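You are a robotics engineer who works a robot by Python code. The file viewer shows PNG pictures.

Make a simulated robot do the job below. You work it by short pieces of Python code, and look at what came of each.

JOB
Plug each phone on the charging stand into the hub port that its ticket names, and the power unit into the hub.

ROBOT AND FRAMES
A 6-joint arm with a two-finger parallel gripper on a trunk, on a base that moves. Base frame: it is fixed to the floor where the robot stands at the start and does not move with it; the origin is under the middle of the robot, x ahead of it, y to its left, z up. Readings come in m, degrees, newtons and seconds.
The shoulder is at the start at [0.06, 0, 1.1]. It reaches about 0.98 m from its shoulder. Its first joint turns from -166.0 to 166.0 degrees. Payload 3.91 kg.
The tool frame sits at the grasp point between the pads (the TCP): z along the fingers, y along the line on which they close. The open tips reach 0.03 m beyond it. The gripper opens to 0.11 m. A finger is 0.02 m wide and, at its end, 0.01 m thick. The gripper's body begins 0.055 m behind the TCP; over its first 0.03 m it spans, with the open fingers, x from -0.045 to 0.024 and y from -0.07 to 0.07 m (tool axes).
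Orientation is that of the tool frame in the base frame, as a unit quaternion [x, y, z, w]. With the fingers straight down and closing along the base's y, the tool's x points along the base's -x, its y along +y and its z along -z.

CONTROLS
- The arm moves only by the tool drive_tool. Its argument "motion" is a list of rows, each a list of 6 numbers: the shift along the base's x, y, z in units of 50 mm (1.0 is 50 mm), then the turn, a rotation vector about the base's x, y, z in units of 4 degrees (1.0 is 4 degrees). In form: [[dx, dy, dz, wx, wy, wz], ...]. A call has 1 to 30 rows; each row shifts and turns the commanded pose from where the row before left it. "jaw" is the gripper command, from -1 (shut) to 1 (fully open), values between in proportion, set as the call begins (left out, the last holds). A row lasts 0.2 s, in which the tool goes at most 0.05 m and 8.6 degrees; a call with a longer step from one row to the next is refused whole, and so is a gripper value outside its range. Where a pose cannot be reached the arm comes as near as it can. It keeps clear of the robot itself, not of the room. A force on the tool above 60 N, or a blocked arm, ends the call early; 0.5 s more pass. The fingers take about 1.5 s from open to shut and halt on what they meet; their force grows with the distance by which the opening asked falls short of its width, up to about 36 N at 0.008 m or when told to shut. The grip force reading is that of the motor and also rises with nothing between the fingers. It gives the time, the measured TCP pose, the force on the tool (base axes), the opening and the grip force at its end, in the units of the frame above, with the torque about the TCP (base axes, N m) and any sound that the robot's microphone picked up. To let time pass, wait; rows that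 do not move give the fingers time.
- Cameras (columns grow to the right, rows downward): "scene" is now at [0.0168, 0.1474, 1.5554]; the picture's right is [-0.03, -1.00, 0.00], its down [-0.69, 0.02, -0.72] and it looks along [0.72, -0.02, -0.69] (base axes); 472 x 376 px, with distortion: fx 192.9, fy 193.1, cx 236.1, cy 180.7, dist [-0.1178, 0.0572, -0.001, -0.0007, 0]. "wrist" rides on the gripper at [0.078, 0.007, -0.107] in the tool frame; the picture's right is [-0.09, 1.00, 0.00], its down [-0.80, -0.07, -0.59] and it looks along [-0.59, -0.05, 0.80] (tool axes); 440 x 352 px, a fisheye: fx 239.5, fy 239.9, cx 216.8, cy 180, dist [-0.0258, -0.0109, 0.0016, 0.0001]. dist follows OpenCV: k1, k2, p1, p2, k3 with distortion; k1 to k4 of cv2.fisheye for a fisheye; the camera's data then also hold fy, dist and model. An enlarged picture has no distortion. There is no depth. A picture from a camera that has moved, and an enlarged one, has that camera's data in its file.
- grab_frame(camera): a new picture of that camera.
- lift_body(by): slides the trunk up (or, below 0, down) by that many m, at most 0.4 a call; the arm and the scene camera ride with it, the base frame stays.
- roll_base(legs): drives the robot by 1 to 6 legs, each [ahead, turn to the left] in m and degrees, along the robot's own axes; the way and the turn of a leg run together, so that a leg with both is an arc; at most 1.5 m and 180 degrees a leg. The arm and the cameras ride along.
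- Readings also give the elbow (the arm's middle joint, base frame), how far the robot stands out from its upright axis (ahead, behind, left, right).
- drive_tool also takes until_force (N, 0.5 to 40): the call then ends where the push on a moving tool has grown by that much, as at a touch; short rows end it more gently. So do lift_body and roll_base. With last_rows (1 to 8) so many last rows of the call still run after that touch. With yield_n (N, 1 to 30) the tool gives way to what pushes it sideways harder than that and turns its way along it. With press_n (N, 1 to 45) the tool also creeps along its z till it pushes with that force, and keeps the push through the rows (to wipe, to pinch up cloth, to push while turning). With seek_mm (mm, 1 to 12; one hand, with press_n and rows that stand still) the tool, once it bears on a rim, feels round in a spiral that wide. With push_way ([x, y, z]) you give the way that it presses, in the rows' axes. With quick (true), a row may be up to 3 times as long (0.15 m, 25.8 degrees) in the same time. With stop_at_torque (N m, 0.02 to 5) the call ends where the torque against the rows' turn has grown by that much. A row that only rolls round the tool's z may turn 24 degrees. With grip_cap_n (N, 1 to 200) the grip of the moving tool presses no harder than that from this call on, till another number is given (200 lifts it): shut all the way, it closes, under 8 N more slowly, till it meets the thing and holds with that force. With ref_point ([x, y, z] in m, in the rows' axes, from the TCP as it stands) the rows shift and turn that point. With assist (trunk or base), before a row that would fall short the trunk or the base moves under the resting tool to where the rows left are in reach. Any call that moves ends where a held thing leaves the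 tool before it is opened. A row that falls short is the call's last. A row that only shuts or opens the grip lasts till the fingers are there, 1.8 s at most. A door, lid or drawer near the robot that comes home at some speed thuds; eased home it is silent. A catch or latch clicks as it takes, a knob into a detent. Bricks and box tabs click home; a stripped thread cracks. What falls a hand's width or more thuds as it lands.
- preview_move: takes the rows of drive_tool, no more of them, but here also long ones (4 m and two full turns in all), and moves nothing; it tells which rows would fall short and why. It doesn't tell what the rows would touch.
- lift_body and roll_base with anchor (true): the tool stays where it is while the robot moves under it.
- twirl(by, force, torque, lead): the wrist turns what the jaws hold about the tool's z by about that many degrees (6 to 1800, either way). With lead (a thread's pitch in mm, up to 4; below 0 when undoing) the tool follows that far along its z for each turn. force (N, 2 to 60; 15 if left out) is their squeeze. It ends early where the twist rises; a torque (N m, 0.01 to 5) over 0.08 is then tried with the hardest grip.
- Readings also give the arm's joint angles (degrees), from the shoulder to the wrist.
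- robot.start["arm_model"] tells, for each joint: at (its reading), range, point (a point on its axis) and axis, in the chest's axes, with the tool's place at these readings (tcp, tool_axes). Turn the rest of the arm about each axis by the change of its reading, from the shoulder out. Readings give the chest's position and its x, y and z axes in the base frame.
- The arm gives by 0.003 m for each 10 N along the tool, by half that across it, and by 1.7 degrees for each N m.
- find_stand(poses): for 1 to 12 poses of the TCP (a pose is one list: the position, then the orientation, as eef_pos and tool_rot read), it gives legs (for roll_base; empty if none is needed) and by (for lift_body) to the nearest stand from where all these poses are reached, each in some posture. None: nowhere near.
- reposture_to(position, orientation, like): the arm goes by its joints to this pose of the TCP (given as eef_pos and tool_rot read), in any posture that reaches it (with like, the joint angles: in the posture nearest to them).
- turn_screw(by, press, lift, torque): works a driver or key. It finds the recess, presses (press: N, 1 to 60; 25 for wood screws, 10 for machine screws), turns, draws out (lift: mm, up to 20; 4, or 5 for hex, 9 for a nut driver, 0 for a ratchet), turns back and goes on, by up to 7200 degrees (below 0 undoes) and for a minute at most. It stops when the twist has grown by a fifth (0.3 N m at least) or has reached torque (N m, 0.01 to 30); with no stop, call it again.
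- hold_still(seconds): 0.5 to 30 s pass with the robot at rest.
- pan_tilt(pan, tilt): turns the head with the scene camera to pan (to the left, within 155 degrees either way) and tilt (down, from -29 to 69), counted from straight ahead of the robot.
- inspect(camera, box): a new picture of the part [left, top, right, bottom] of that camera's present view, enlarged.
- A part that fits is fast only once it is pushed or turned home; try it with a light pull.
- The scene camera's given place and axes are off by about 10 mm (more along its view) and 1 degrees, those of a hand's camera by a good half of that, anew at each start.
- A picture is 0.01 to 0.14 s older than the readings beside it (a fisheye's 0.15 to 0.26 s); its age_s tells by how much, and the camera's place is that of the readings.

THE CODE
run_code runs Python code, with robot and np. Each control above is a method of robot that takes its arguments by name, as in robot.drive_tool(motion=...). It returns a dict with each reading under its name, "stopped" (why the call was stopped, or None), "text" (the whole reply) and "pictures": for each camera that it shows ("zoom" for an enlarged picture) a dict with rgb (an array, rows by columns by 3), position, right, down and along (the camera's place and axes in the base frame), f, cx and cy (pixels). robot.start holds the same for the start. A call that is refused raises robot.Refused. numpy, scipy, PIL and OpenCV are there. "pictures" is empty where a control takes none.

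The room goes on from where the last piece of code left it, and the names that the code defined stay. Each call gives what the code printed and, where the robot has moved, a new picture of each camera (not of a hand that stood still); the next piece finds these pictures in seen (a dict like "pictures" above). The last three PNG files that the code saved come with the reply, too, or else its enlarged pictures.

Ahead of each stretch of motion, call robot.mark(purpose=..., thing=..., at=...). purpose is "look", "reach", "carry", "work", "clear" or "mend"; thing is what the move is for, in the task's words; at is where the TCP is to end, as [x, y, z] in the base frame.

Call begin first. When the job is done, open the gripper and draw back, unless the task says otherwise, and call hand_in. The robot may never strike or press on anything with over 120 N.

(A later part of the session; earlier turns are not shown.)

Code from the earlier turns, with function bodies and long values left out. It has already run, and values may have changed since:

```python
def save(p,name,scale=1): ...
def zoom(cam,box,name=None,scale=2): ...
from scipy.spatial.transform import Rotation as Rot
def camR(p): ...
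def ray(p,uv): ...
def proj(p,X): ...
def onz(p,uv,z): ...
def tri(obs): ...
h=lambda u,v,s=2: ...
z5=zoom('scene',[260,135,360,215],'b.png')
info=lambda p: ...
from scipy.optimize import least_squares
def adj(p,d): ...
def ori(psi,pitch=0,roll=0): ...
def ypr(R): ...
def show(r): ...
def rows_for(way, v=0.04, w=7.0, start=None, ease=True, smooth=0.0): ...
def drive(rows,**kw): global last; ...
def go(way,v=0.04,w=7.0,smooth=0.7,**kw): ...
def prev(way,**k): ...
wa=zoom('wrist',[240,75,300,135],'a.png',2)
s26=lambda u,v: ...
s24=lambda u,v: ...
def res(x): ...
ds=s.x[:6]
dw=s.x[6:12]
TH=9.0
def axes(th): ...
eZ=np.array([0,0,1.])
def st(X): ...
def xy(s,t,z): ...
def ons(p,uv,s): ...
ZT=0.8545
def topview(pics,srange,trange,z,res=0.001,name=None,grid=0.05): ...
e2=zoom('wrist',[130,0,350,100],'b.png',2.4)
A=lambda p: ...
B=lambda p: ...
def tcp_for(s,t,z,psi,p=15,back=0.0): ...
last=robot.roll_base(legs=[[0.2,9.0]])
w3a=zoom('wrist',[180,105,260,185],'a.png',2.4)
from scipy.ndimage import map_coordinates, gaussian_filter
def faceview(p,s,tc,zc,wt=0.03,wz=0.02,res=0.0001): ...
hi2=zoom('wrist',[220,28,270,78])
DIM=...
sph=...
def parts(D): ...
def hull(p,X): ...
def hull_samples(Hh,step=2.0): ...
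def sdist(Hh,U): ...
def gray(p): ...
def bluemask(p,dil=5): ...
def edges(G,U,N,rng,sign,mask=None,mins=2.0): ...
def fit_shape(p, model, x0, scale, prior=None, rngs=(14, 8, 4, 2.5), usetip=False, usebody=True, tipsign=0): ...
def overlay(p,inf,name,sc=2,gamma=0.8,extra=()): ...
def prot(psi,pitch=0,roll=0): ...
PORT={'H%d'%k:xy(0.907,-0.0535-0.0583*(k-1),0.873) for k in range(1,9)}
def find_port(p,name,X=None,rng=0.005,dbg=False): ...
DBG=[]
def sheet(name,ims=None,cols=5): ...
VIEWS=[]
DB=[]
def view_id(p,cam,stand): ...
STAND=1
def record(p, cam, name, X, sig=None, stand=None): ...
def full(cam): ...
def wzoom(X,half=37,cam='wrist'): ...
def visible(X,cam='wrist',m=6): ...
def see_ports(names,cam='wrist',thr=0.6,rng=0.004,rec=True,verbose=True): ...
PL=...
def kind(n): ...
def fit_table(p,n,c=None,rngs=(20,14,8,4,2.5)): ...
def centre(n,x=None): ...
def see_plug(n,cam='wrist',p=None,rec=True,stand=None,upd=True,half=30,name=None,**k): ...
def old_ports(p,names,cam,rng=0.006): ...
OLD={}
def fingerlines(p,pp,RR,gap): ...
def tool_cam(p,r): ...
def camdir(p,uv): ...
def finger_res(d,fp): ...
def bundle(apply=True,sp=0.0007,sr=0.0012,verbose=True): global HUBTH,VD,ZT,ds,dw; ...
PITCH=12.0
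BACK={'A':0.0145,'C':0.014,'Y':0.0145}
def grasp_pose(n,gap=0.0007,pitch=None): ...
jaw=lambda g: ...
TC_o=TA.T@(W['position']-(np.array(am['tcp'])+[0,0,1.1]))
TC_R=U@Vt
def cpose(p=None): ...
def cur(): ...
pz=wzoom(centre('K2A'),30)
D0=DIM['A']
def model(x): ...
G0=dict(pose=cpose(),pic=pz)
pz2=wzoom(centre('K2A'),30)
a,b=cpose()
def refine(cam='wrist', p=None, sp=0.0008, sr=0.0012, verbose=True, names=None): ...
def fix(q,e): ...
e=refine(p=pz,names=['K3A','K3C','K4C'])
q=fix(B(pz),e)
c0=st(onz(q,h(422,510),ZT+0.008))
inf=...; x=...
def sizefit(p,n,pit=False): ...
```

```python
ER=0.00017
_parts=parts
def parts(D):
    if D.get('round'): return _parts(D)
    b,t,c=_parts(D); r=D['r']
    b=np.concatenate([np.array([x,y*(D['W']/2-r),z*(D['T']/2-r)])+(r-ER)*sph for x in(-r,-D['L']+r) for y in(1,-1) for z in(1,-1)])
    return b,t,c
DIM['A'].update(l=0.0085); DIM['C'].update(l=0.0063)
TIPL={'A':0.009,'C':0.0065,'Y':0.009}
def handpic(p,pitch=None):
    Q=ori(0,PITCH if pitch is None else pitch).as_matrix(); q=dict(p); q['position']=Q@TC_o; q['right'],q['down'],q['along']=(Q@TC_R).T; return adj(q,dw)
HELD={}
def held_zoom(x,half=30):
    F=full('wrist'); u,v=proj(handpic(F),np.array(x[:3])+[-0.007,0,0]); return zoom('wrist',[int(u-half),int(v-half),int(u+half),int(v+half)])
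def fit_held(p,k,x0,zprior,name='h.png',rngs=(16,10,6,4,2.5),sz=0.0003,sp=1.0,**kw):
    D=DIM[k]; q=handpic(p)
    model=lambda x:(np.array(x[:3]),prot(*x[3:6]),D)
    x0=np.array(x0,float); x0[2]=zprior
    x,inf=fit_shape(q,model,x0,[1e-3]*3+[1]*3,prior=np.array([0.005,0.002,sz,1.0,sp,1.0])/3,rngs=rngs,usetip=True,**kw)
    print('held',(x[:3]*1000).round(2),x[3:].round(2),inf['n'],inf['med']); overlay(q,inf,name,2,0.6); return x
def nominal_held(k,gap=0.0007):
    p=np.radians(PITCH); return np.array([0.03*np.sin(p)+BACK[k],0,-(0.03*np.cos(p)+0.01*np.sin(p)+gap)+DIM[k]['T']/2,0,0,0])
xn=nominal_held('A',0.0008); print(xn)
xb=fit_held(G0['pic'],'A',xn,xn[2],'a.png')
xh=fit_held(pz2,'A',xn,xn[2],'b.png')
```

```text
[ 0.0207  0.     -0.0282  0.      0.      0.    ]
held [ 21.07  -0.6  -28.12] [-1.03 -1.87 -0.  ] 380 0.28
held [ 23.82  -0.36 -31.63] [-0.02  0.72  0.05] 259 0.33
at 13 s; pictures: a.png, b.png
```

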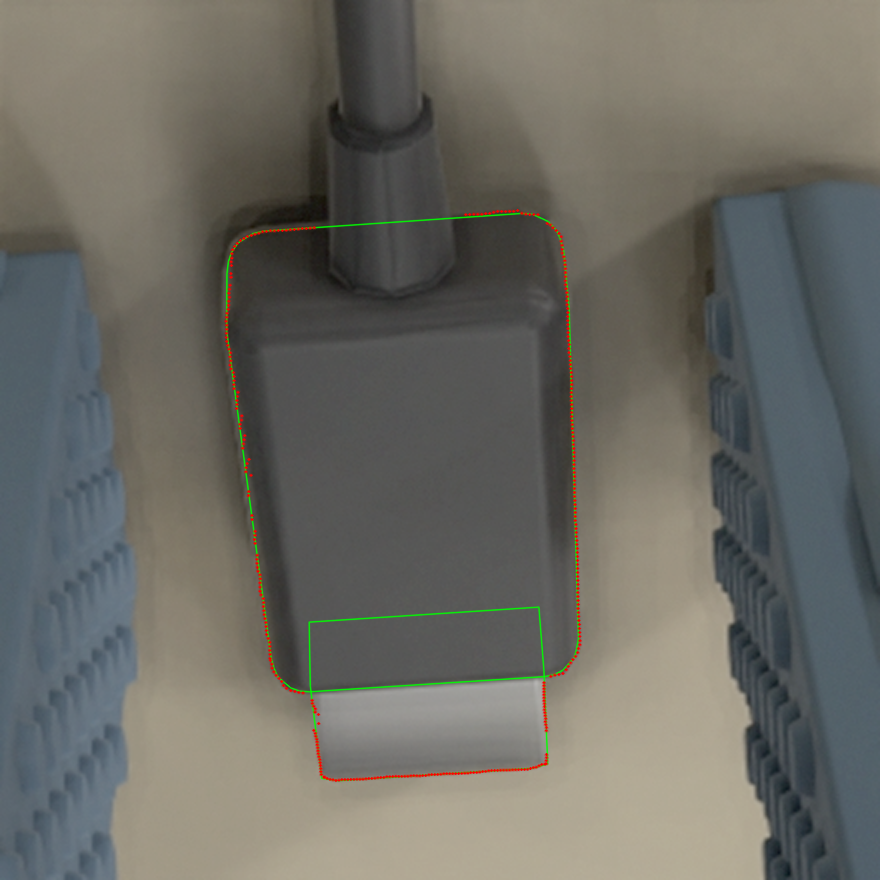

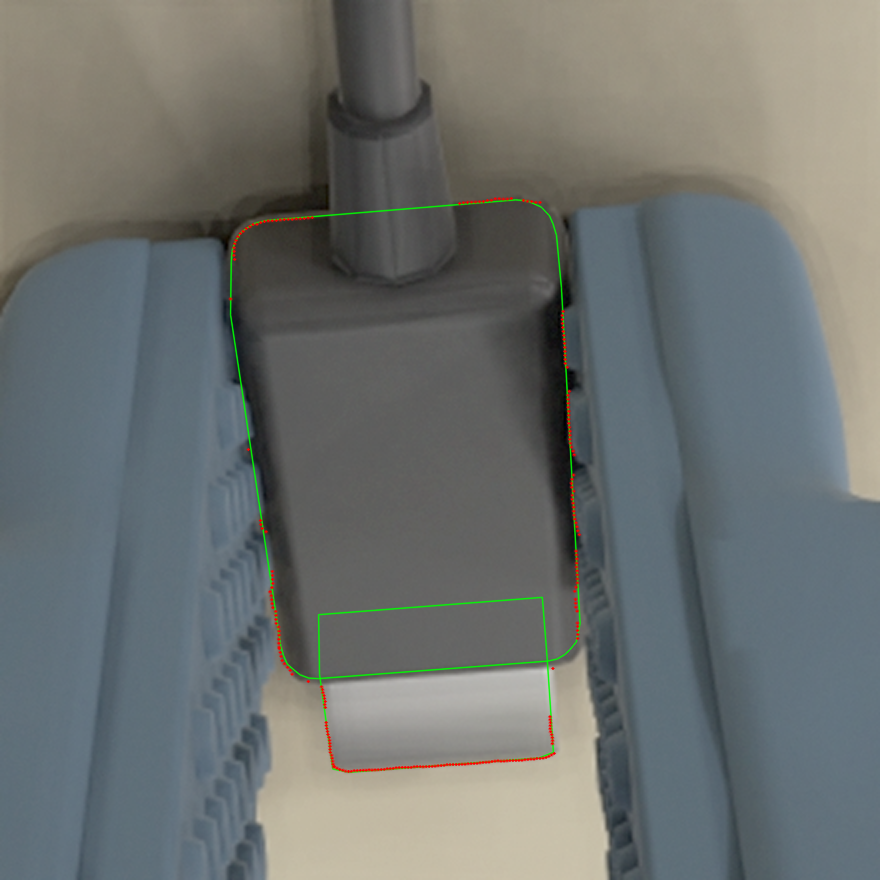

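```python
def fit_shape(p,model,x0,scale,prior=None,rngs=(14,8,4,2.5),usetip=False,usebody=True,tipsign=0,held=False,xinit=None,wt=0.3):
    G0_=gaussian_filter(gray(p),0.6); G=G0_; bm=bluemask(p); x0=np.array(x0,float); x=np.array(x0 if xinit is None else xinit,float); scale=np.array(scale,float)
    if model(x)[2].get('round'): G=gaussian_filter(p['rgb'][...,2].astype(float)-p['rgb'][...,0]*0.75,0.6)*2
    def hs(x):
        o,R,D=model(x); return [hull(p,o+R.apply(q)) for q in parts(D)]
    for rng in rngs:
        hb,ht,hc=hs(x); Eb=Et=np.zeros((0,2))
        if usebody:
            U,N=hull_samples(hb)
            k=((np.abs(N[:,1])>0.9)&(sdist(hc,U)>4)&((N[:,1]<0)|(sdist(ht,U)<-1)|model(x)[2].get('round',False))) if held else (sdist(ht,U)>2)&(sdist(hc,U)>2)
            Eb=edges(G,U[k],N[k],rng,1,bm)
        if usetip:
            U,N=hull_samples(ht,1.5); k=(sdist(hb,U)>3); Et=edges(G0_,U[k],N[k],rng,tipsign,bm)
        c=max(0.7,rng/4)
        def f(y,raw=False):
            hb,ht,hc=hs(x0+y*scale); r=np.r_[sdist(hb,Eb),sdist(ht,Et)]
            if raw: return r
            r=np.sign(r)*c*np.sqrt(np.log1p((r/c)**2))*wt
            return np.r_[r,(y*scale/np.array(prior)) if prior is not None else []]
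        s=least_squares(f,(x-x0)/scale,jac='3-point',max_nfev=25); x=x0+s.x*scale
    r=f(s.x,True); n=len(r)
    return x,dict(n=n,med=round(float(np.median(np.abs(r))),2) if n else None,E=np.r_[Eb,Et],hulls=hs(x))
def fit_held(p,k,x0,zprior,name='h.png',rngs=(16,10,6,4,2.5),sz=0.00015,sp=0.7,**kw):
    D=DIM[k]; q=handpic(p)
    model=lambda x:(np.array(x[:3]),prot(*x[3:6]),D)
    xp=np.array([x0[0],-0.0003,zprior,0,0,0],float)
    x,inf=fit_shape(q,model,xp,[1e-3]*3+[1]*3,prior=np.array([0.005,0.002,sz,0.4,sp,0.5]),rngs=rngs,usetip=True,held=True,xinit=x0,**kw)
    print('held',(x[:3]*1000).round(2),x[3:].round(2),inf['n'],inf['med']); overlay(q,inf,name,2,0.6); return x
xh=fit_held(pz2,'A',xn,xn[2],'a.png')
def tcp_for_plug(X,psi,xh,pitch=None):
    # TCP pose that puts the held plug's body-front centre at X with heading psi, level
    Rg=prot(psi)*prot(*xh[3:6]).inv(); return X-Rg.apply(xh[:3]),Rg*ori(0,PITCH if pitch is None else pitch)
def hubdir(): return prot(TH+HUBTH).apply([1,0,0])
def preinsert(port,k,xh,gap=0.008):
    x=np.array(xh); x[3:6]*=0.7
    return tcp_for_plug(PORT[port]-hubdir()*(gap+TIPL[k]),TH+HUBTH,x)
pp,RR=cur(); tp,tR=preinsert('H5','A',xh)
mid=Rot.from_rotvec((tR*RR.inv()).as_rotvec()*0.6)*RR
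way=[(pp+[0,0,0.022],RR),(tp-hubdir()*0.02+[0,0,0.008],tR),(tp,tR)]
robot.mark(purpose='carry',thing='large plug to hub port 5',at=[float(v) for v in tp])
r=go(way,v=0.02)
a,b=cpose(); print(tp,ypr(tR),a,ypr(b))
```

```text
held [ 20.57  -0.09 -28.26] [ 0.08 -1.47 -0.06] 209 0.53
t 15.9 pos [ 0.8996 -0.1478  0.9076] ypr [ 9.23 13.03  0.1 ] F [0.3, 0.6, -0.2] T [-0.03, 0.06, 0.01] gap 0.015 35.1 stop None
    {"joints allow a turn about the tool's z of": [200.0, -140.0]}
[ 0.8994 -0.1485  0.9075] [ 9.0591 13.0287  0.0452] [ 0.8986 -0.1471  0.9078] [ 9.1688 12.9586  0.0575]
at 16 s; pictures: scene, wrist, a.png
```

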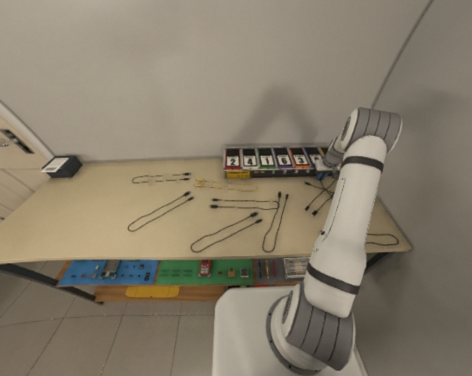

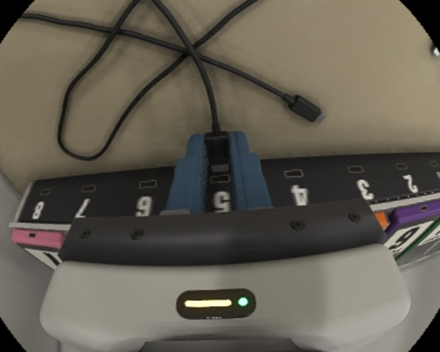

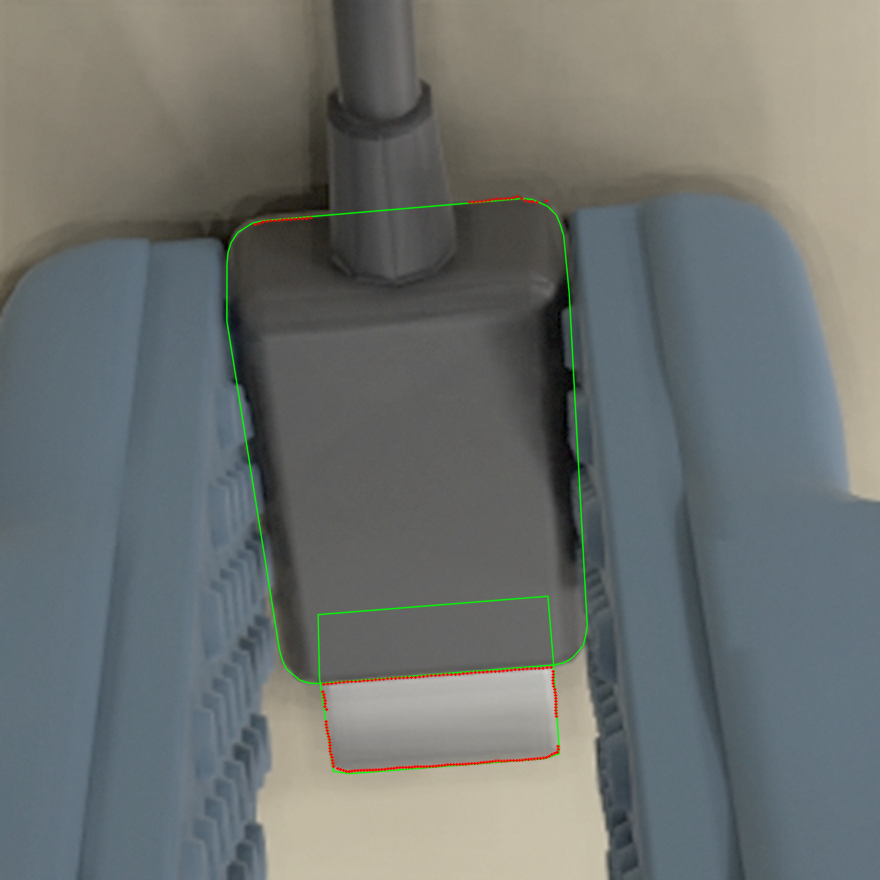

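```python
DBG.clear()
see_ports(['H2','H3','H4','H5','H6','H7','H8','P4','P8'])
sheet('a.png'); DBG.clear()
bundle()
pz=held_zoom(xh); x2=fit_held(pz,'A',xh,xn[2],'b.png',rngs=(6,4,2.5))
```

```text
H2 [-0.28  1.5 ] 0.91; H3 [0.14 1.37] 0.89; H4 [0.51 1.22] 0.88; H5 [0.81 0.95] 0.83; H6 [1.07 0.77] 0.87; H7 [1.28 0.59] 0.9; H8 [1.39 0.36] 0.91; P4 [-0.51  1.15] 0.89; 
rms 0.3481859746994671 []
ds [ -0.45   9.63  -8.99 -29.77 -21.42   5.63] +- [2.12 2.39 2.1  2.42 2.43 1.87]
dw [ -2.03   2.01  -2.47 -13.23  10.17   2.32] +- [0.27 0.44 0.95 1.05 1.67 1.56]
ZT [859.75] +- [0.98]
hub [903.29   2.78 -54.77 879.56  58.07] +- [0.72 2.27 0.71 0.98 0.13]
dc [ 16.38 120.52   0.     0.08  -0.11] +- [0.82 1.02 0.37 0.23 0.33]
ph [146.55  86.12 928.56   0.02] +- [1.09 0.21 0.95 0.28]
pd [-0.03 -0.08 -0.02 -0.06 -0.01  0.11  0.07  0.03 -0.03 -0.    0.03  0.03 -0.02  0.02 -0.01 -0.02] +- 
fp [ 9.97  0.54 -0.07] +- [0.2 0.2 0.6]
('st', 0) [-0.8   0.76 -0.01] +- [0.95 1.37 1.35]
1 scene 27 [-0.26  0.35  0.03  0.56  0.34  0.41]
2 scene 25 [ 0.13 -0.34 -0.09 -0.41 -0.04 -0.28]
3 wrist 8 [-0.29  1.05  0.32  0.86  0.15  0.32]
4 wrist 2 [ 0.09 -0.44  0.32 -0.77 -0.45 -0.21]
5 scene 2 [ 0.02 -0.05  0.03 -0.12 -0.12 -0.1 ]
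6 wrist 8 [ 0.96 -0.24 -0.27 -0.12  0.75 -2.11]
7 wrist 5 [-0.63 -0.1  -0.24  0.01 -0.08  1.34]
8 wrist 8 [-0.36 -0.5  -0.23 -1.58  0.04  0.81]
held [ 20.53   0.04 -28.29] [ 0.08 -1.21 -0.05] 219 0.38
at 16 s; pictures: a.png, b.png
```

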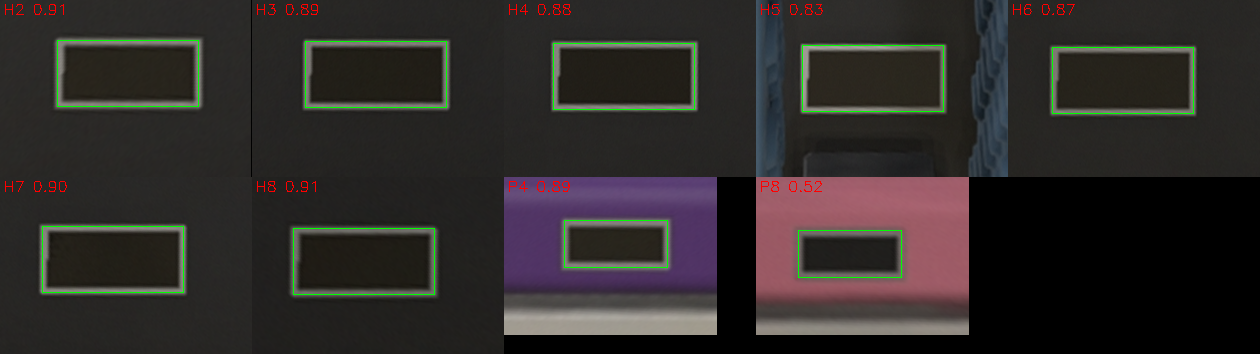

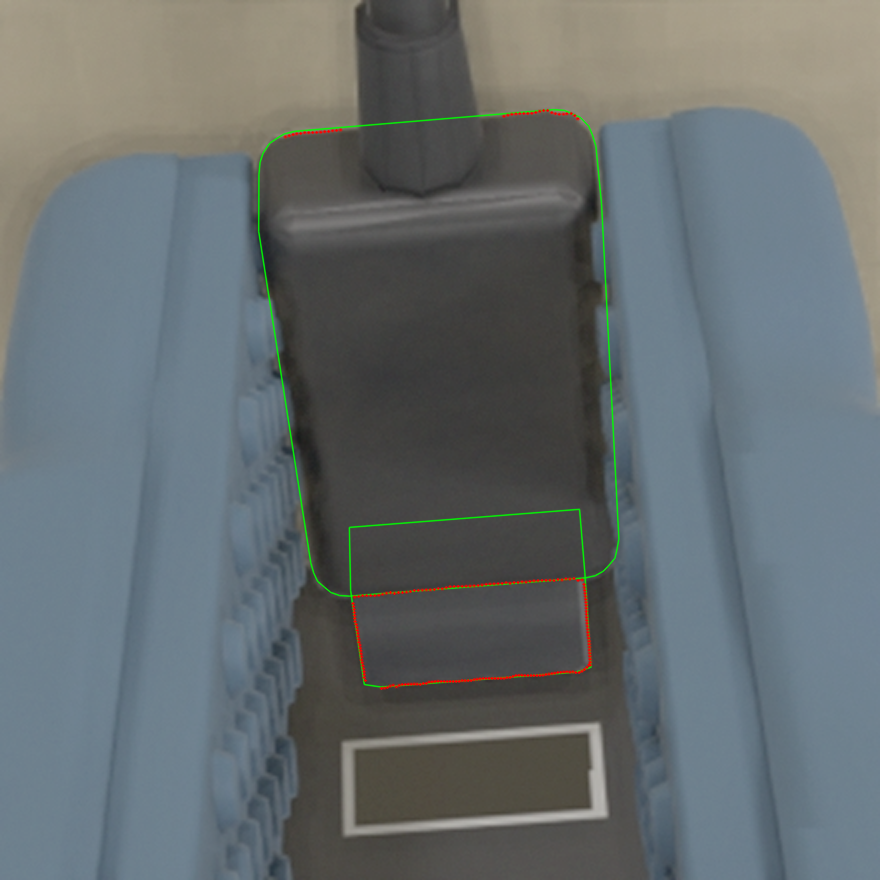

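```python
def truepose(verbose=True):
    F=full('wrist'); e=refine(verbose=verbose,sr=0.0015); q=fix(B(F),e); U,_,Vt=np.linalg.svd(camR(q)); Rc=U@Vt
    Rt=Rc@(TC_R@Rot.from_rotvec(dw[3:]).as_matrix()).T; return q['position']-Rt@(TC_o+TC_R@dw[:3]),Rot.from_matrix(Rt)
def hubaxes():
    f=hubdir(); return np.array([f,np.cross(eZ,f),eZ])
def tip_offset(port,k,xh,tp=None):
    p,R=tp or truepose(); Rg=R*ori(0,PITCH).inv(); Rp=Rg*prot(*xh[3:6])
    tip=p+Rg.apply(xh[:3])+Rp.apply([TIPL[k],0,0]); e=(prot(TH+HUBTH).inv()*Rp).as_euler('ZYX',degrees=True)*[1,-1,1]
    off=hubaxes()@(tip-PORT[port]); print('tip rel port (fwd,left,up) mm',(off*1000).round(2),'ypr',e.round(2)); return off,e
xh=x2
off,e=tip_offset('H5','A',xh)
def hrow(v,rot=(0,0,0)): return list(np.array(v,float)@hubaxes()/0.05)+list(rot)
def insert_rows(off,k,step=0.001,extra=0.004):
    d=-off[0]-0.002
    rows=[hrow([d*0.45,-off[1]*0.7,-off[2]*0.7]),hrow([d*0.35,-off[1]*0.3,-off[2]*0.3]),hrow([d*0.2,0,0])]
    return rows+[hrow([step,0,0])]*int(round((0.002+TIPL[k]+extra)/step))
p0=cpose()[0]
robot.mark(purpose='work',thing='large plug into hub port 5',at=[float(v) for v in p0+hubaxes().T@(np.array([0.009,0,0])-off)])
r=drive(insert_rows(off,'A'),until_force=10); print(r['text'])
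print('moved',(hubaxes()@(cpose()[0]-p0)*1000).round(2),'F hub',hubaxes()@np.array(r['contact_force']))
see_ports(['H3','H4','H6','H7']);DBG.clear()
pz=held_zoom(xh); x3=fit_held(pz,'A',xh,xn[2],'b.png',rngs=(4,2.5)); tip_offset('H5','A',xh)
```

```text
view fix [-0.35 -0.49 -0.22 -1.62  0.11  0.81] res [ 0.1  0.4 -0.1 -0.2 -0.3 -0.8  0.2  0.2  0.1  0.1 -0.1  0.  -0.   0.3  0.1  0.1]
tip rel port (fwd,left,up) mm [-9.41  0.92  0.02] ypr [ 0.15 -0.28 -0.08]
t 19.2 pos [ 0.9143 -0.147   0.909 ] ypr [ 9.21 12.45  0.15] F [-1.1, 1.1, 0.9] T [0.04, -0.02, 0.03] gap 0.015 35.7 stop stopped in row 14: the force on the tool changed by as much as was asked; the commanded pose now lies on the row's line, as far along as the tool got
    {"joints allow a turn about the tool's z of": [200.0, -140.0], 'stopped in row 14': "the force on the tool changed by as much as was asked; the commanded pose now lies on the row's line, as far along as the tool got"}
time: 19.2
eef_pos: [0.9143, -0.147, 0.909]
tool_rot: [-0.08, 0.991, 0.01, 0.108]
contact_force: [-1.1, 1.1, 0.9]
torque: [0.04, -0.02, 0.03]
finger_gap: 0.015
grip_force: 35.7
joint angles: [25.1, 50.5, 0.0, 81.1, 8.8, 37.5, -31.6]
elbow: [0.578, -0.0742, 1.3246]
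joints allow a turn about the tool's z of: [200.0, -140.0]
trunk travel left (down, up): [-0.525, 0.085]
robot x, y, heading: [0.2008, 0.0071, 9.1]
stands out: [0.71, 0.26, 0.263, 0.326]
chest position: [0.1998, 0.0103, 1.1004]
chest axes: [[0.987, 0.1607, -0.0001], [-0.1607, 0.987, -0.0001], [0.0001, 0.0001, 1.0]]
head pan, tilt: [-1.6, 43.6]
stopped in row 14: the force on the tool changed by as much as was asked; the commanded pose now lies on the row's line, as far along as the tool got
moved [15.64 -1.56  1.02] F hub [-0.9109  1.2611  0.9   ]
H3 [-1.38  1.53] 0.87; H4 [-0.83  1.48] 0.86; H6 [0.19 1.19] 0.84; H7 [0.67 1.06] 0.86; 
held [ 20.6    0.08 -28.26] [ 0.03 -0.77 -0.02] 105 0.89
view fix [-1.1   0.21 -0.2  -1.34  0.26  0.79] res [-0.   0.3 -0.  -0.6  0.3  0.  -0.3  0.3]
tip rel port (fwd,left,up) mm [5.39 0.27 0.84] ypr [ 0.27 -0.67 -0.05]
at 19 s; pictures: scene, wrist, b.png
```

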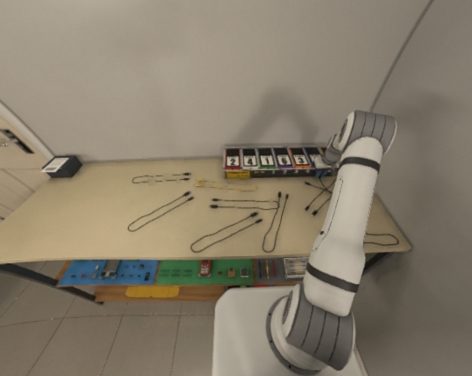

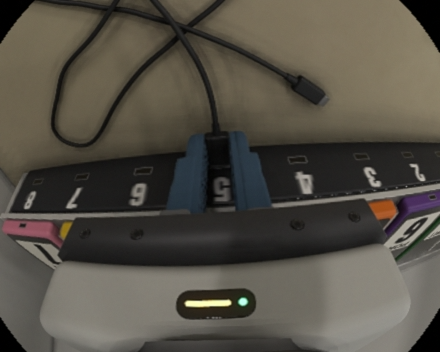

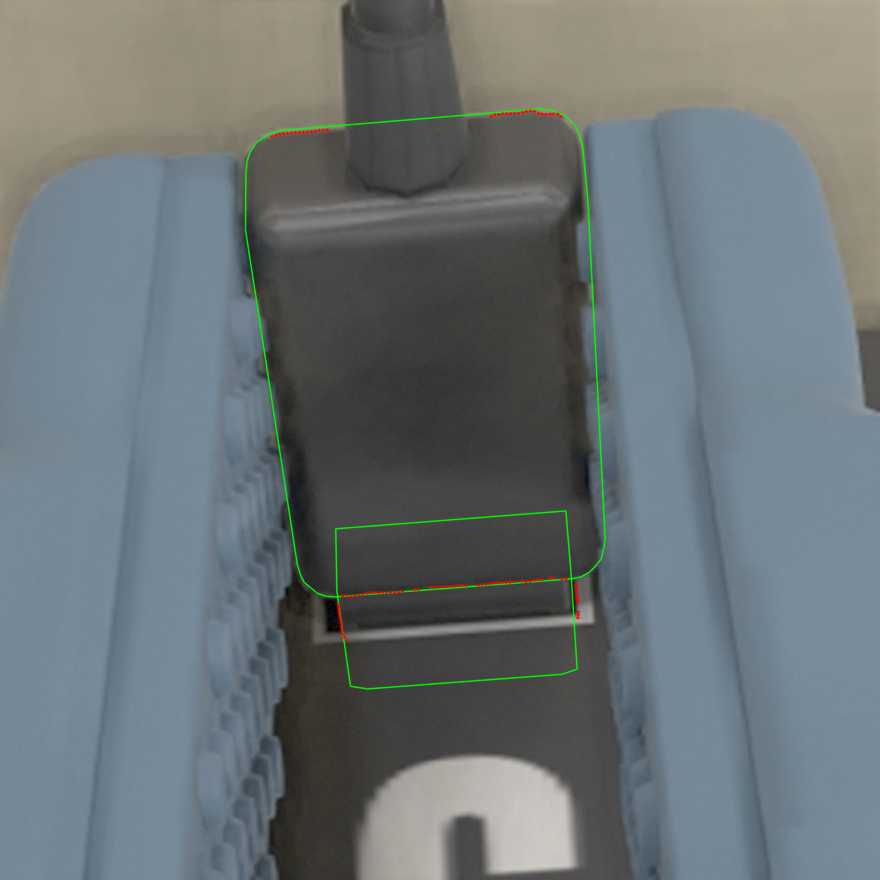

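```python
p1=cpose()[0]
rows=[hrow([0.0008,0,-0.0004])]+[hrow([0.0008,0,0])]*10
r=drive(rows,until_force=24); print(r['text'])
print('moved',(hubaxes()@(cpose()[0]-p1)*1000).round(2),'F hub',hubaxes()@np.array(r['contact_force']))
see_ports(['H3','H4','H6','H7']);DBG.clear()
pz=held_zoom(xh); x3=fit_held(pz,'A',xh,xn[2],'b.png',rngs=(4,2.5)); tip_offset('H5','A',xh)
```

```text
t 21.5 pos [ 0.916  -0.1458  0.9084] ypr [ 9.32 12.35  0.26] F [-12.5, -2.1, 3.5] T [-0.01, 0.25, -0.02] gap 0.015 36.1 stop None
    {"joints allow a turn about the tool's z of": [200.0, -140.0], 'heard': 'snap'}
time: 21.5
eef_pos: [0.916, -0.1458, 0.9084]
tool_rot: [-0.081, 0.991, 0.011, 0.107]
contact_force: [-12.5, -2.1, 3.5]
torque: [-0.01, 0.25, -0.02]
finger_gap: 0.015
grip_force: 36.1
joint angles: [25.0, 51.1, 0.0, 79.9, 8.6, 38.2, -31.3]
elbow: [0.584, -0.07, 1.3202]
joints allow a turn about the tool's z of: [200.0, -140.0]
trunk travel left (down, up): [-0.525, 0.085]
robot x, y, heading: [0.2007, 0.0071, 9.1]
stands out: [0.713, 0.26, 0.263, 0.326]
chest position: [0.1987, 0.0099, 1.1006]
chest axes: [[0.987, 0.1607, 0.0012], [-0.1607, 0.987, -0.0001], [-0.0012, -0.0001, 1.0]]
head pan, tilt: [-1.6, 43.6]
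heard: snap
moved [ 2.76 -1.51 -0.45] F hub [-12.6749  -0.0835   3.5   ]
H3 [-2.61  1.03] 0.88; H4 [-2.06  0.92] 0.87; H6 [-1.27  0.43] 0.86; H7 [-0.94  0.28] 0.89; 
held [ 20.68  -0.11 -28.26] [-0.01 -0.73  0.01] 88 0.32
view fix [-1.07  1.4   0.2  -1.48  0.    1.94] res [ 0.1  0.3 -0.1 -0.8  0.5  0.5 -0.5  0.1]
tip rel port (fwd,left,up) mm [8.37 0.08 0.79] ypr [ 0.28 -0.74  0.06]
at 22 s; pictures: scene, wrist, b.png
```

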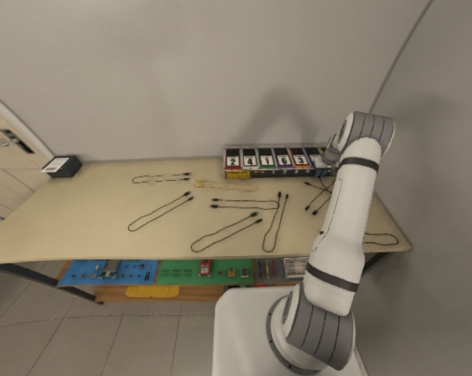

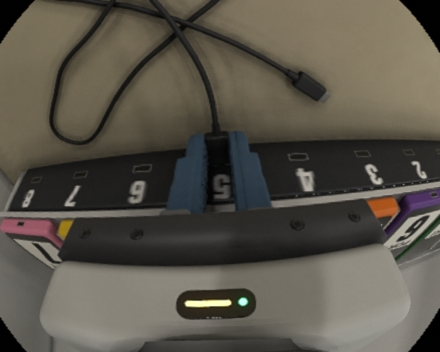

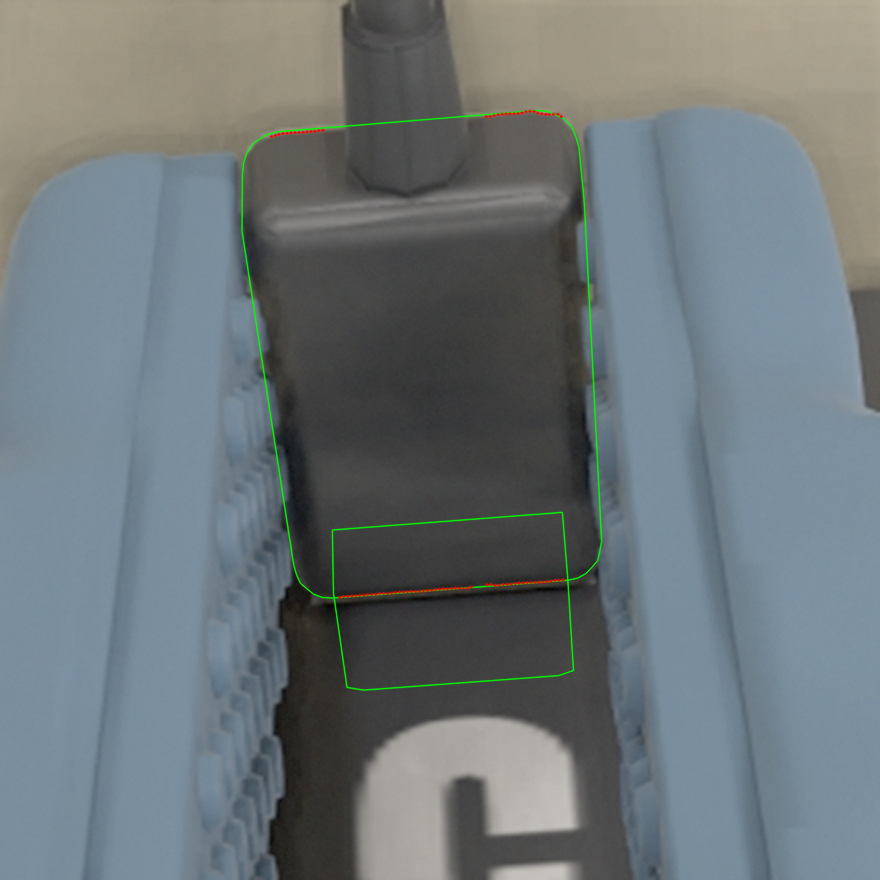

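```python
p2=cpose()[0]
r=drive([hrow([-0.002,0,0])]*3+[hrow([-0.0005,0,0])]+[[0]*6]*3)
print('moved',(hubaxes()@(cpose()[0]-p2)*1000).round(2),'F hub',hubaxes()@np.array(r['mean force']))
see_ports(['H3','H4','H6','H7']);DBG.clear()
pz=held_zoom(xh); x3=fit_held(pz,'A',xh,xn[2],'b.png',rngs=(4,2.5)); tip_offset('H5','A',xh)
```

```text
t 23.0 pos [ 0.9156 -0.1458  0.908 ] ypr [ 9.13 13.25 -0.02] F [2.2, 0.1, 1.9] T [0.02, -0.12, 0.02] gap 0.015 35.9 stop None
    {'mean force': [1.75, 0.38, 2.1], "joints allow a turn about the tool's z of": [200.0, -140.0]}
moved [-0.7   1.55 -1.67] F hub [1.7882 0.0966 2.1   ]
H3 [-0.71 -0.94] 0.89; H4 [-0.42 -0.88] 0.89; H6 [ 0.07 -1.07] 0.88; H7 [ 0.3  -1.14] 0.89; 
held [ 20.72  -0.2  -28.26] [-0.   -0.64  0.01] 91 0.28
view fix [-0.57  0.06  1.49 -0.37 -0.32  0.54] res [ 0.3  0.6 -0.2 -0.9  0.2  0.1 -0.2  0.3]
tip rel port (fwd,left,up) mm [8.36 0.1  0.85] ypr [ 0.2   0.04 -0.06]
at 23 s; pictures: scene, wrist, b.png
```

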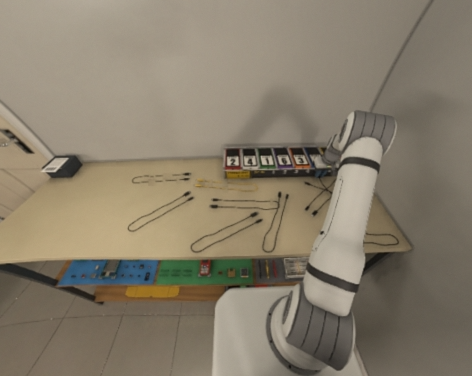

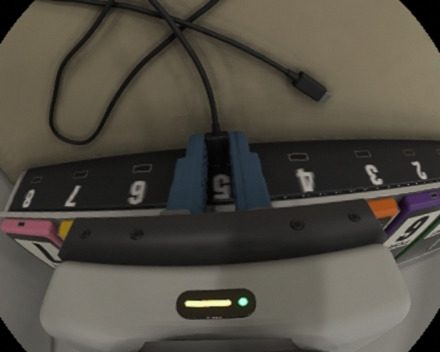

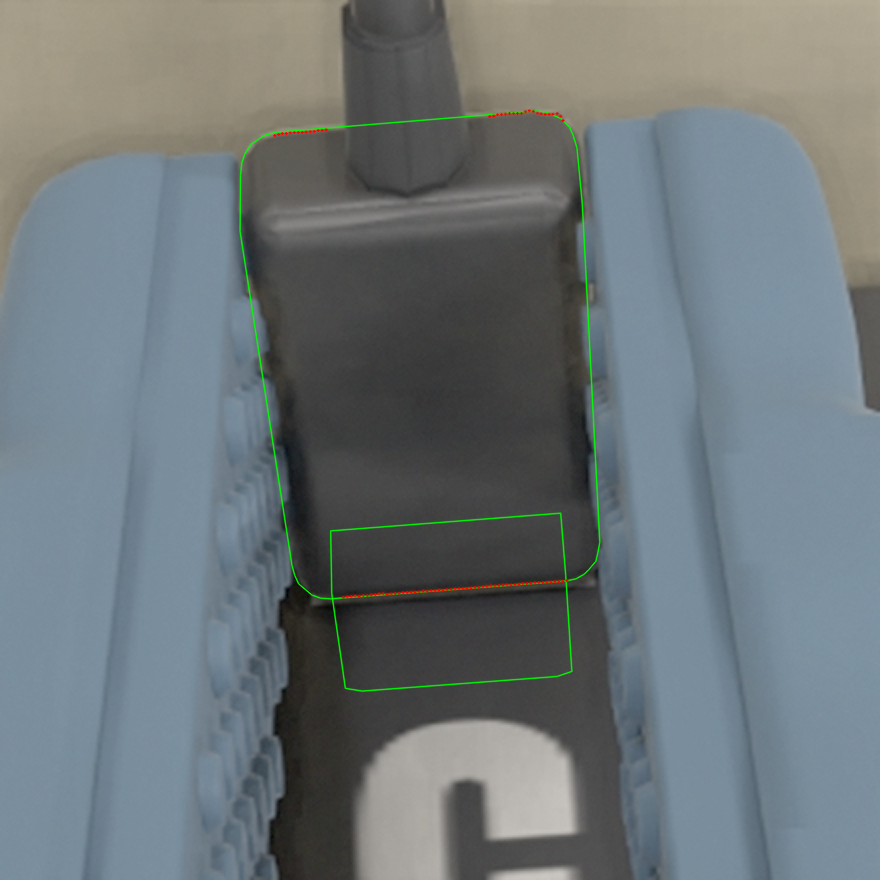

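```python
_fr=finger_res
DWZ=-0.0035
def finger_res(d,fp): return _fr(d,fp)+[(d[2]-DWZ)/0.0001]
def retire(n):
    # a plug is about to move: keep its old sightings under a new name
    if any(d[1]==n for d in DB):
        m=n+'_%d'%len(OLD); OLD[m]=PL[n]; DB[:]=[(d[0],m if d[1]==n else d[1],d[2],d[3]) for d in DB]
retire('K2A'); retire('K2C')
bundle()
x3=fit_held(pz,'A',xh,xn[2],None,rngs=(4,2.5)); tip_offset('H5','A',x3)
def hover_pose(n,up=0.028):
    gp,gR=grasp_pose(n); return gp+[0,0,up]-prot(TH+PL[n][2]).apply([0.006,0,0]),gR
def yawpath(way,R_from):
    return way
pp,RR=cur(); hv,hR=hover_pose('K3A')
def midrot(Ra,Rb,a):
    ea,eb=ypr(Ra),ypr(Rb); e=ea+(eb-ea)*a; return ori(*e)
way=[(pp+[0,0,0.035]-hubdir()*0.012,RR),((pp+hv)/2+[0,0,0.04],midrot(RR,hR,0.5)),(hv,hR)]
prev(way,w=8.0)
```

```text
rms 0.355453366193974 []
ds [ -0.73   9.68 -10.32 -29.25 -21.16   5.9 ] +- [2.09 2.33 1.79 2.38 2.34 1.74]
dw [ -1.95   2.16  -3.49 -13.61   9.67   1.97] +- [0.24 0.37 0.1  1.03 1.5  1.36]
ZT [860.15] +- [0.54]
hub [903.39   2.15 -54.95 880.06  58.15] +- [0.49 2.01 0.58 0.52 0.12]
dc [ 16.28 120.53  -0.04   0.04  -0.12] +- [0.7  0.91 0.37 0.23 0.33]
ph [146.6   86.23 929.12  -0.03] +- [0.98 0.2  0.47 0.28]
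pd [-0.07 -0.11 -0.03 -0.05  0.01  0.14  0.07  0.04 -0.03 -0.01  0.03  0.03 -0.01  0.01 -0.01 -0.02] +- 
fp [10.03  0.7  -0.25] +- [0.2  0.15 0.56]
('st', 0) [-0.94  0.92 -0.27] +- [0.94 1.35 1.33]
4 wrist 2 [ 0.06 -0.3   0.24 -0.52 -0.33 -0.15]
5 scene 2 [ 0.03 -0.04  0.04 -0.12 -0.13 -0.08]
6 wrist 8 [ 1.17 -0.13 -0.47 -0.1   0.96 -2.52]
7 wrist 5 [-0.42  0.02 -0.46 -0.01  0.11  0.89]
8 wrist 8 [ 0.2  -0.91 -0.43 -0.99  0.    0.33]
9 wrist 4 [-0.53 -0.19 -0.4  -0.82  0.2   0.22]
10 wrist 4 [-0.5   1.    0.01 -0.97 -0.03  1.34]
11 wrist 4 [ 0.   -0.33  1.31  0.09 -0.32 -0.03]
held [ 20.95   0.09 -28.23] [ 0.01 -0.14 -0.01] 92 0.14
view fix [-0.   -0.33  1.29  0.11 -0.4  -0.03] res [ 0.3  0.7 -0.3 -0.8  0.1  0.1 -0.1  0.2]
tip rel port (fwd,left,up) mm [9.25 0.14 0.41] ypr [0.14 1.12 0.  ]
every row is in reach
at 23 s; pictures: scene, wrist
```

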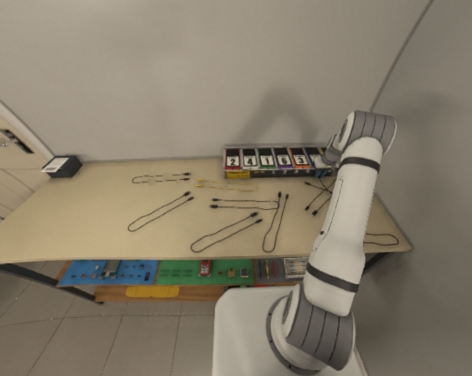

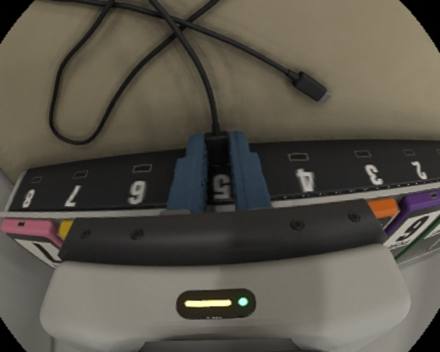

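```python
robot.mark(purpose='clear',thing='large plug in hub port 5',at=[float(v) for v in way[0][0]])
r=drive([[0]*6],jaw=jaw(0.028))
gp,gR=grasp_pose('K3A')
robot.mark(purpose='reach',thing='large plug of the lead for hub port 7',at=[float(v) for v in gp])
r=go(way,w=8.0); print(r['joint angles'])
DBG.clear(); print(PL['K3A'])
see_plug('K3A',half=37,name='b.png',rec=False,upd=False)
```

```text
t 23.8 pos [ 0.9153 -0.145   0.906 ] ypr [ 9.21 12.93  0.23] F [0.1, -0.3, -0.1] T [-0.02, -0.04, 0.0] gap 0.0281 0.1 stop None
    {'mean force': [1.11, 0.19, 1.08], "joints allow a turn about the tool's z of": [200.0, -140.0]}
t 28.1 pos [ 0.7111 -0.1077  0.9205] ypr [138.78  11.98   0.09] F [0.3, 0.2, 0.1] T [0.0, 0.0, -0.01] gap 0.0281 0.0 stop None
    {"joints allow a turn about the tool's z of": [330.0, -10.0]}
[27.0, 35.9, 0.0, 109.1, 6.4, 46.3, -161.5]
(np.float64(0.6754188131303502), np.float64(-0.20771771565015415), np.float64(129.9328690617612))
K3A [  0.6758  -0.2091 130.4855] 201 0.2
at 28 s; pictures: scene, wrist, b.png
```

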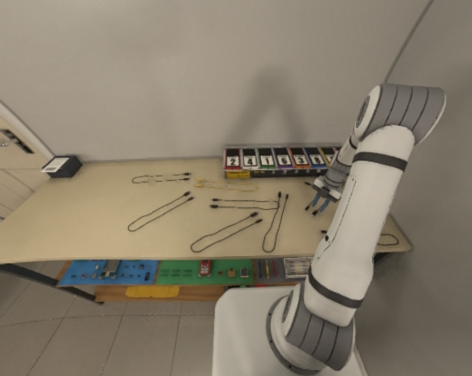

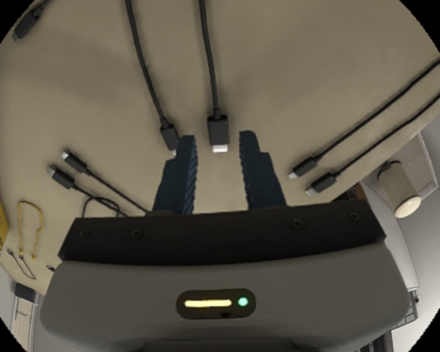

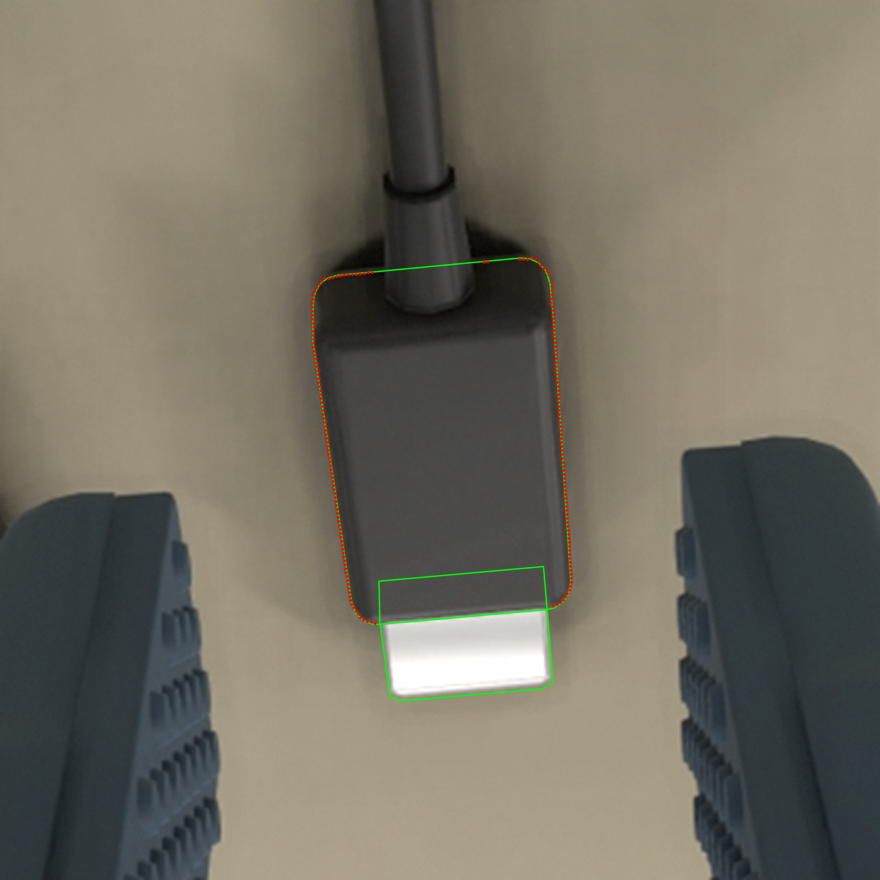

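```python
def descend(n,gap=0.0007):
    gp,gR=grasp_pose(n,gap=0.0)
    rows=rows_for([(gp+[0,0,0.0015],gR)],v=0.005)
    rows+=[[0,0,-0.0007/0.05,0,0,0]]*8+[[0,0,gap/0.05,0,0,0]]
    r=drive(rows,until_force=2.0,last_rows=1)
    a,b=cpose(); print('height over touch (mm): cam',round((a[2]-gp[2])*1000,2),'reading',round((r['eef_pos'][2]-gp[2])*1000,2)); return r
for n in ['K3C','K4A','K4C','K1A','K1C','K3A']: see_plug(n,upd=False,half=30)
sheet('c.png',cols=6);DBG.clear()
print(refine(names=['K3C','K4A','K4C','K1A','K1C','K3A']))
see_plug('K3A',half=37,rec=False); PLK3A=PL['K3A']; DBG.clear()
r=descend('K3A')
xn=nominal_held('A'); pz=held_zoom(xn); xb=fit_held(pz,'A',xn,xn[2],'a.png')
```

```text
K3C [  0.7032  -0.1826 138.2911] 131 0.18
K4A [  0.7827  -0.0703 -19.7451] 141 0.44
K4C [  0.7726  -0.105  -21.5729] 155 0.34
K1A [ 0.5471 -0.2195 88.1255] 104 0.45
K1C [ 0.584  -0.2222 84.3553] 104 0.05
K3A [  0.6757  -0.2091 130.4588] 253 0.26
view fix [ -0.64   0.1    0.74   0.03   1.37 -10.45] res [-0.4 -0.4 -0.2  0.1 -1.3  1.8  1.5 -0.8]
[-0.0006  0.0001  0.0007  0.      0.0014 -0.0104]
K3A [  0.6758  -0.2091 130.4835] 201 0.2
t 31.6 pos [ 0.7073 -0.1053  0.892 ] ypr [139.14  11.95   0.16] F [-0.3, 0.3, -0.1] T [-0.01, 0.03, 0.01] gap 0.0281 0.0 stop None
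    {"joints allow a turn about the tool's z of": [330.0, -10.0], 'a touch in row 12; it went on from row 16': ''}
height over touch (mm): cam 1.41 reading 0.42
held [ 21.71  -0.5  -28.13] [-0.01 -0.5   0.04] 172 0.26
at 32 s; pictures: scene, wrist, c.png, a.png
```

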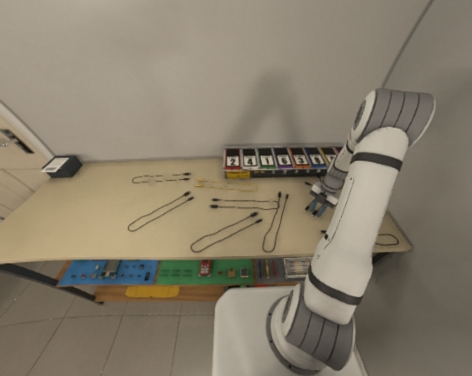

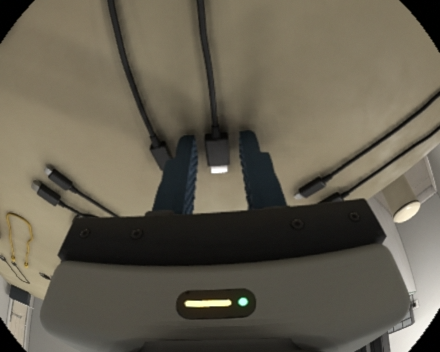

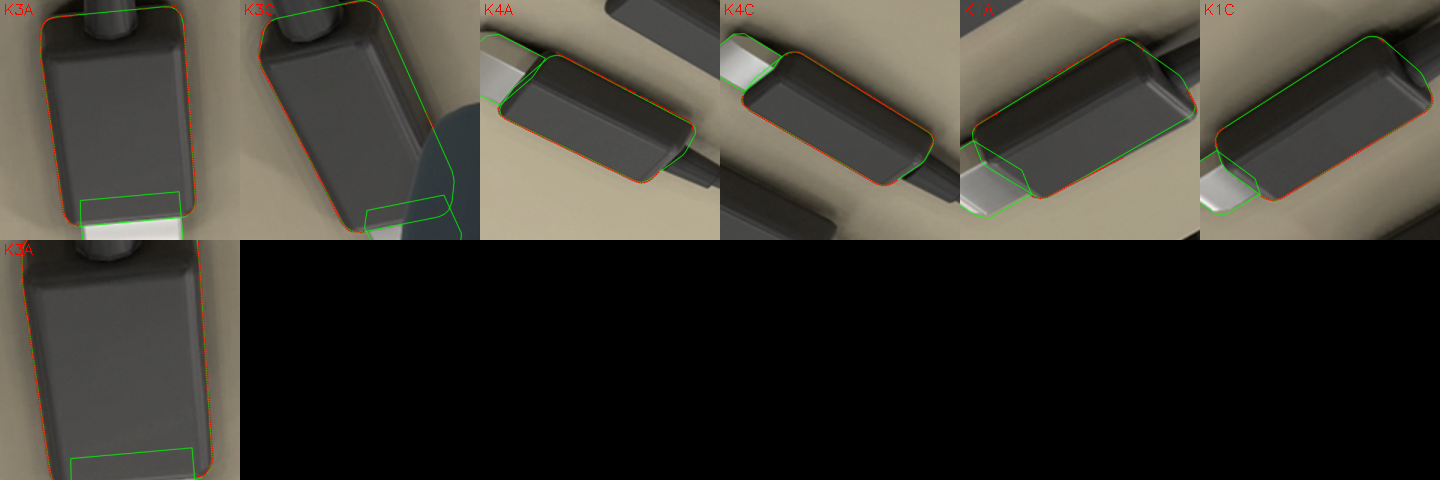

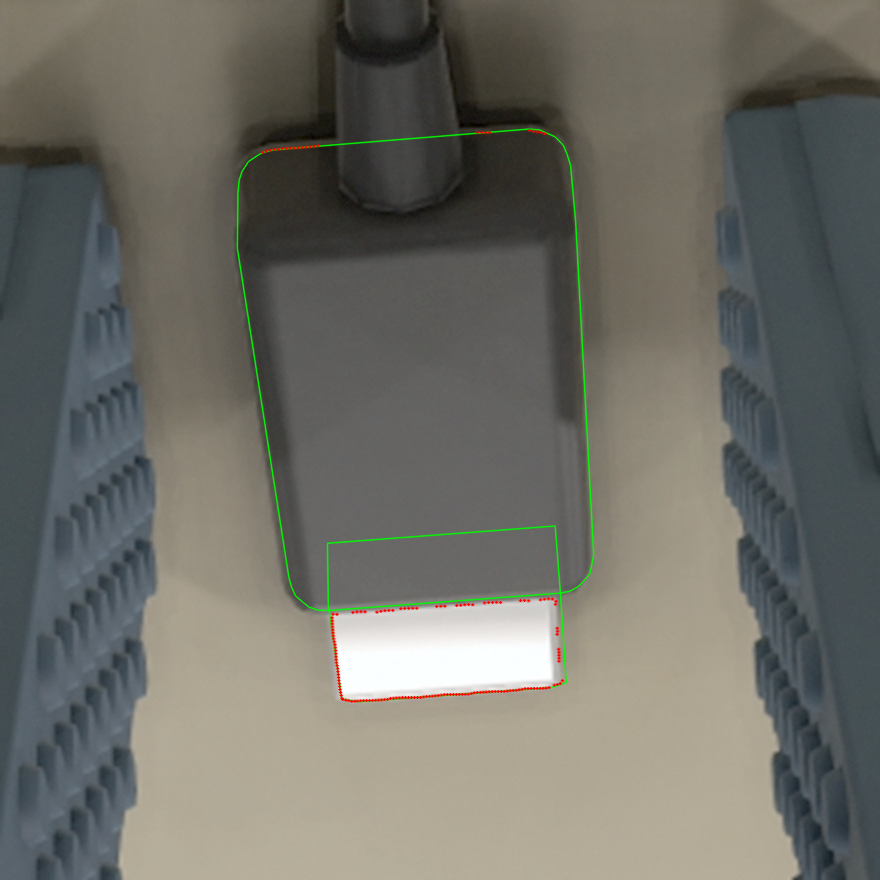

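```python
DB[:]=[d for d in DB if d[0]!=len(VIEWS)-1]; retire('K3A'); retire('K3C')
print('skirting foot',st(onz(B(e2),s24(178,478),0)),st(onz(B(e2),s24(60,150),0)),'table right edge',st(onz(A(z5),h(700,255),ZT)),st(onz(A(z5),h(900,500),ZT)))
r=drive([[0]*6],jaw=-1)
pz=held_zoom(xn); xh=fit_held(pz,'A',xb,xn[2],'a.png')
def plugpose(s,t,z,psi,xh): 
    x=np.array(xh); x[3:]=0; return tcp_for_plug(xy(s,t,z),TH+psi,x)
def preinsert(port,k,xh,gap=0.008):
    x=np.array(xh); x[3:6]*=0.5
    return tcp_for_plug(PORT[port]-hubdir()*(gap+TIPL[k]),TH+HUBTH,x)
pp,RR=cur(); tp,tR=preinsert('H7','A',xh)
way=[(pp+[0,0,0.02],RR),plugpose(0.77,-0.23,0.905,55,xh),plugpose(0.85,-0.385,0.9,0,xh),(tp,tR)]
prev(way,v=0.025,w=8.0)
robot.mark(purpose='carry',thing='large plug to hub port 7',at=[float(v) for v in tp])
r=go(way,v=0.025,w=8.0)
```

```text
skirting foot [ 0.4444 -0.5353  0.    ] [ 0.1812 -0.5408  0.    ] table right edge [ 0.7461 -0.545   0.8602] [ 0.5374 -0.5388  0.8602]
t 32.1 pos [ 0.7075 -0.1053  0.8919] ypr [139.14  11.95   0.16] F [0.4, -0.2, 0.7] T [0.03, -0.05, -0.01] gap 0.0147 36.0 stop None
    {'mean force': [-0.11, 0.03, 0.27], "joints allow a turn about the tool's z of": [330.0, -10.0]}
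held [ 20.52  -0.41 -28.14] [-0.   -0.91  0.01] 184 0.39
every row is in reach
t 36.7 pos [ 0.9198 -0.2627  0.9076] ypr [ 9.24 12.66 -0.1 ] F [-0.5, -0.2, -0.1] T [-0.01, -0.01, -0.04] gap 0.0147 36.0 stop None
    {"joints allow a turn about the tool's z of": [210.0, -130.0]}
at 37 s; pictures: scene, wrist, a.png
```

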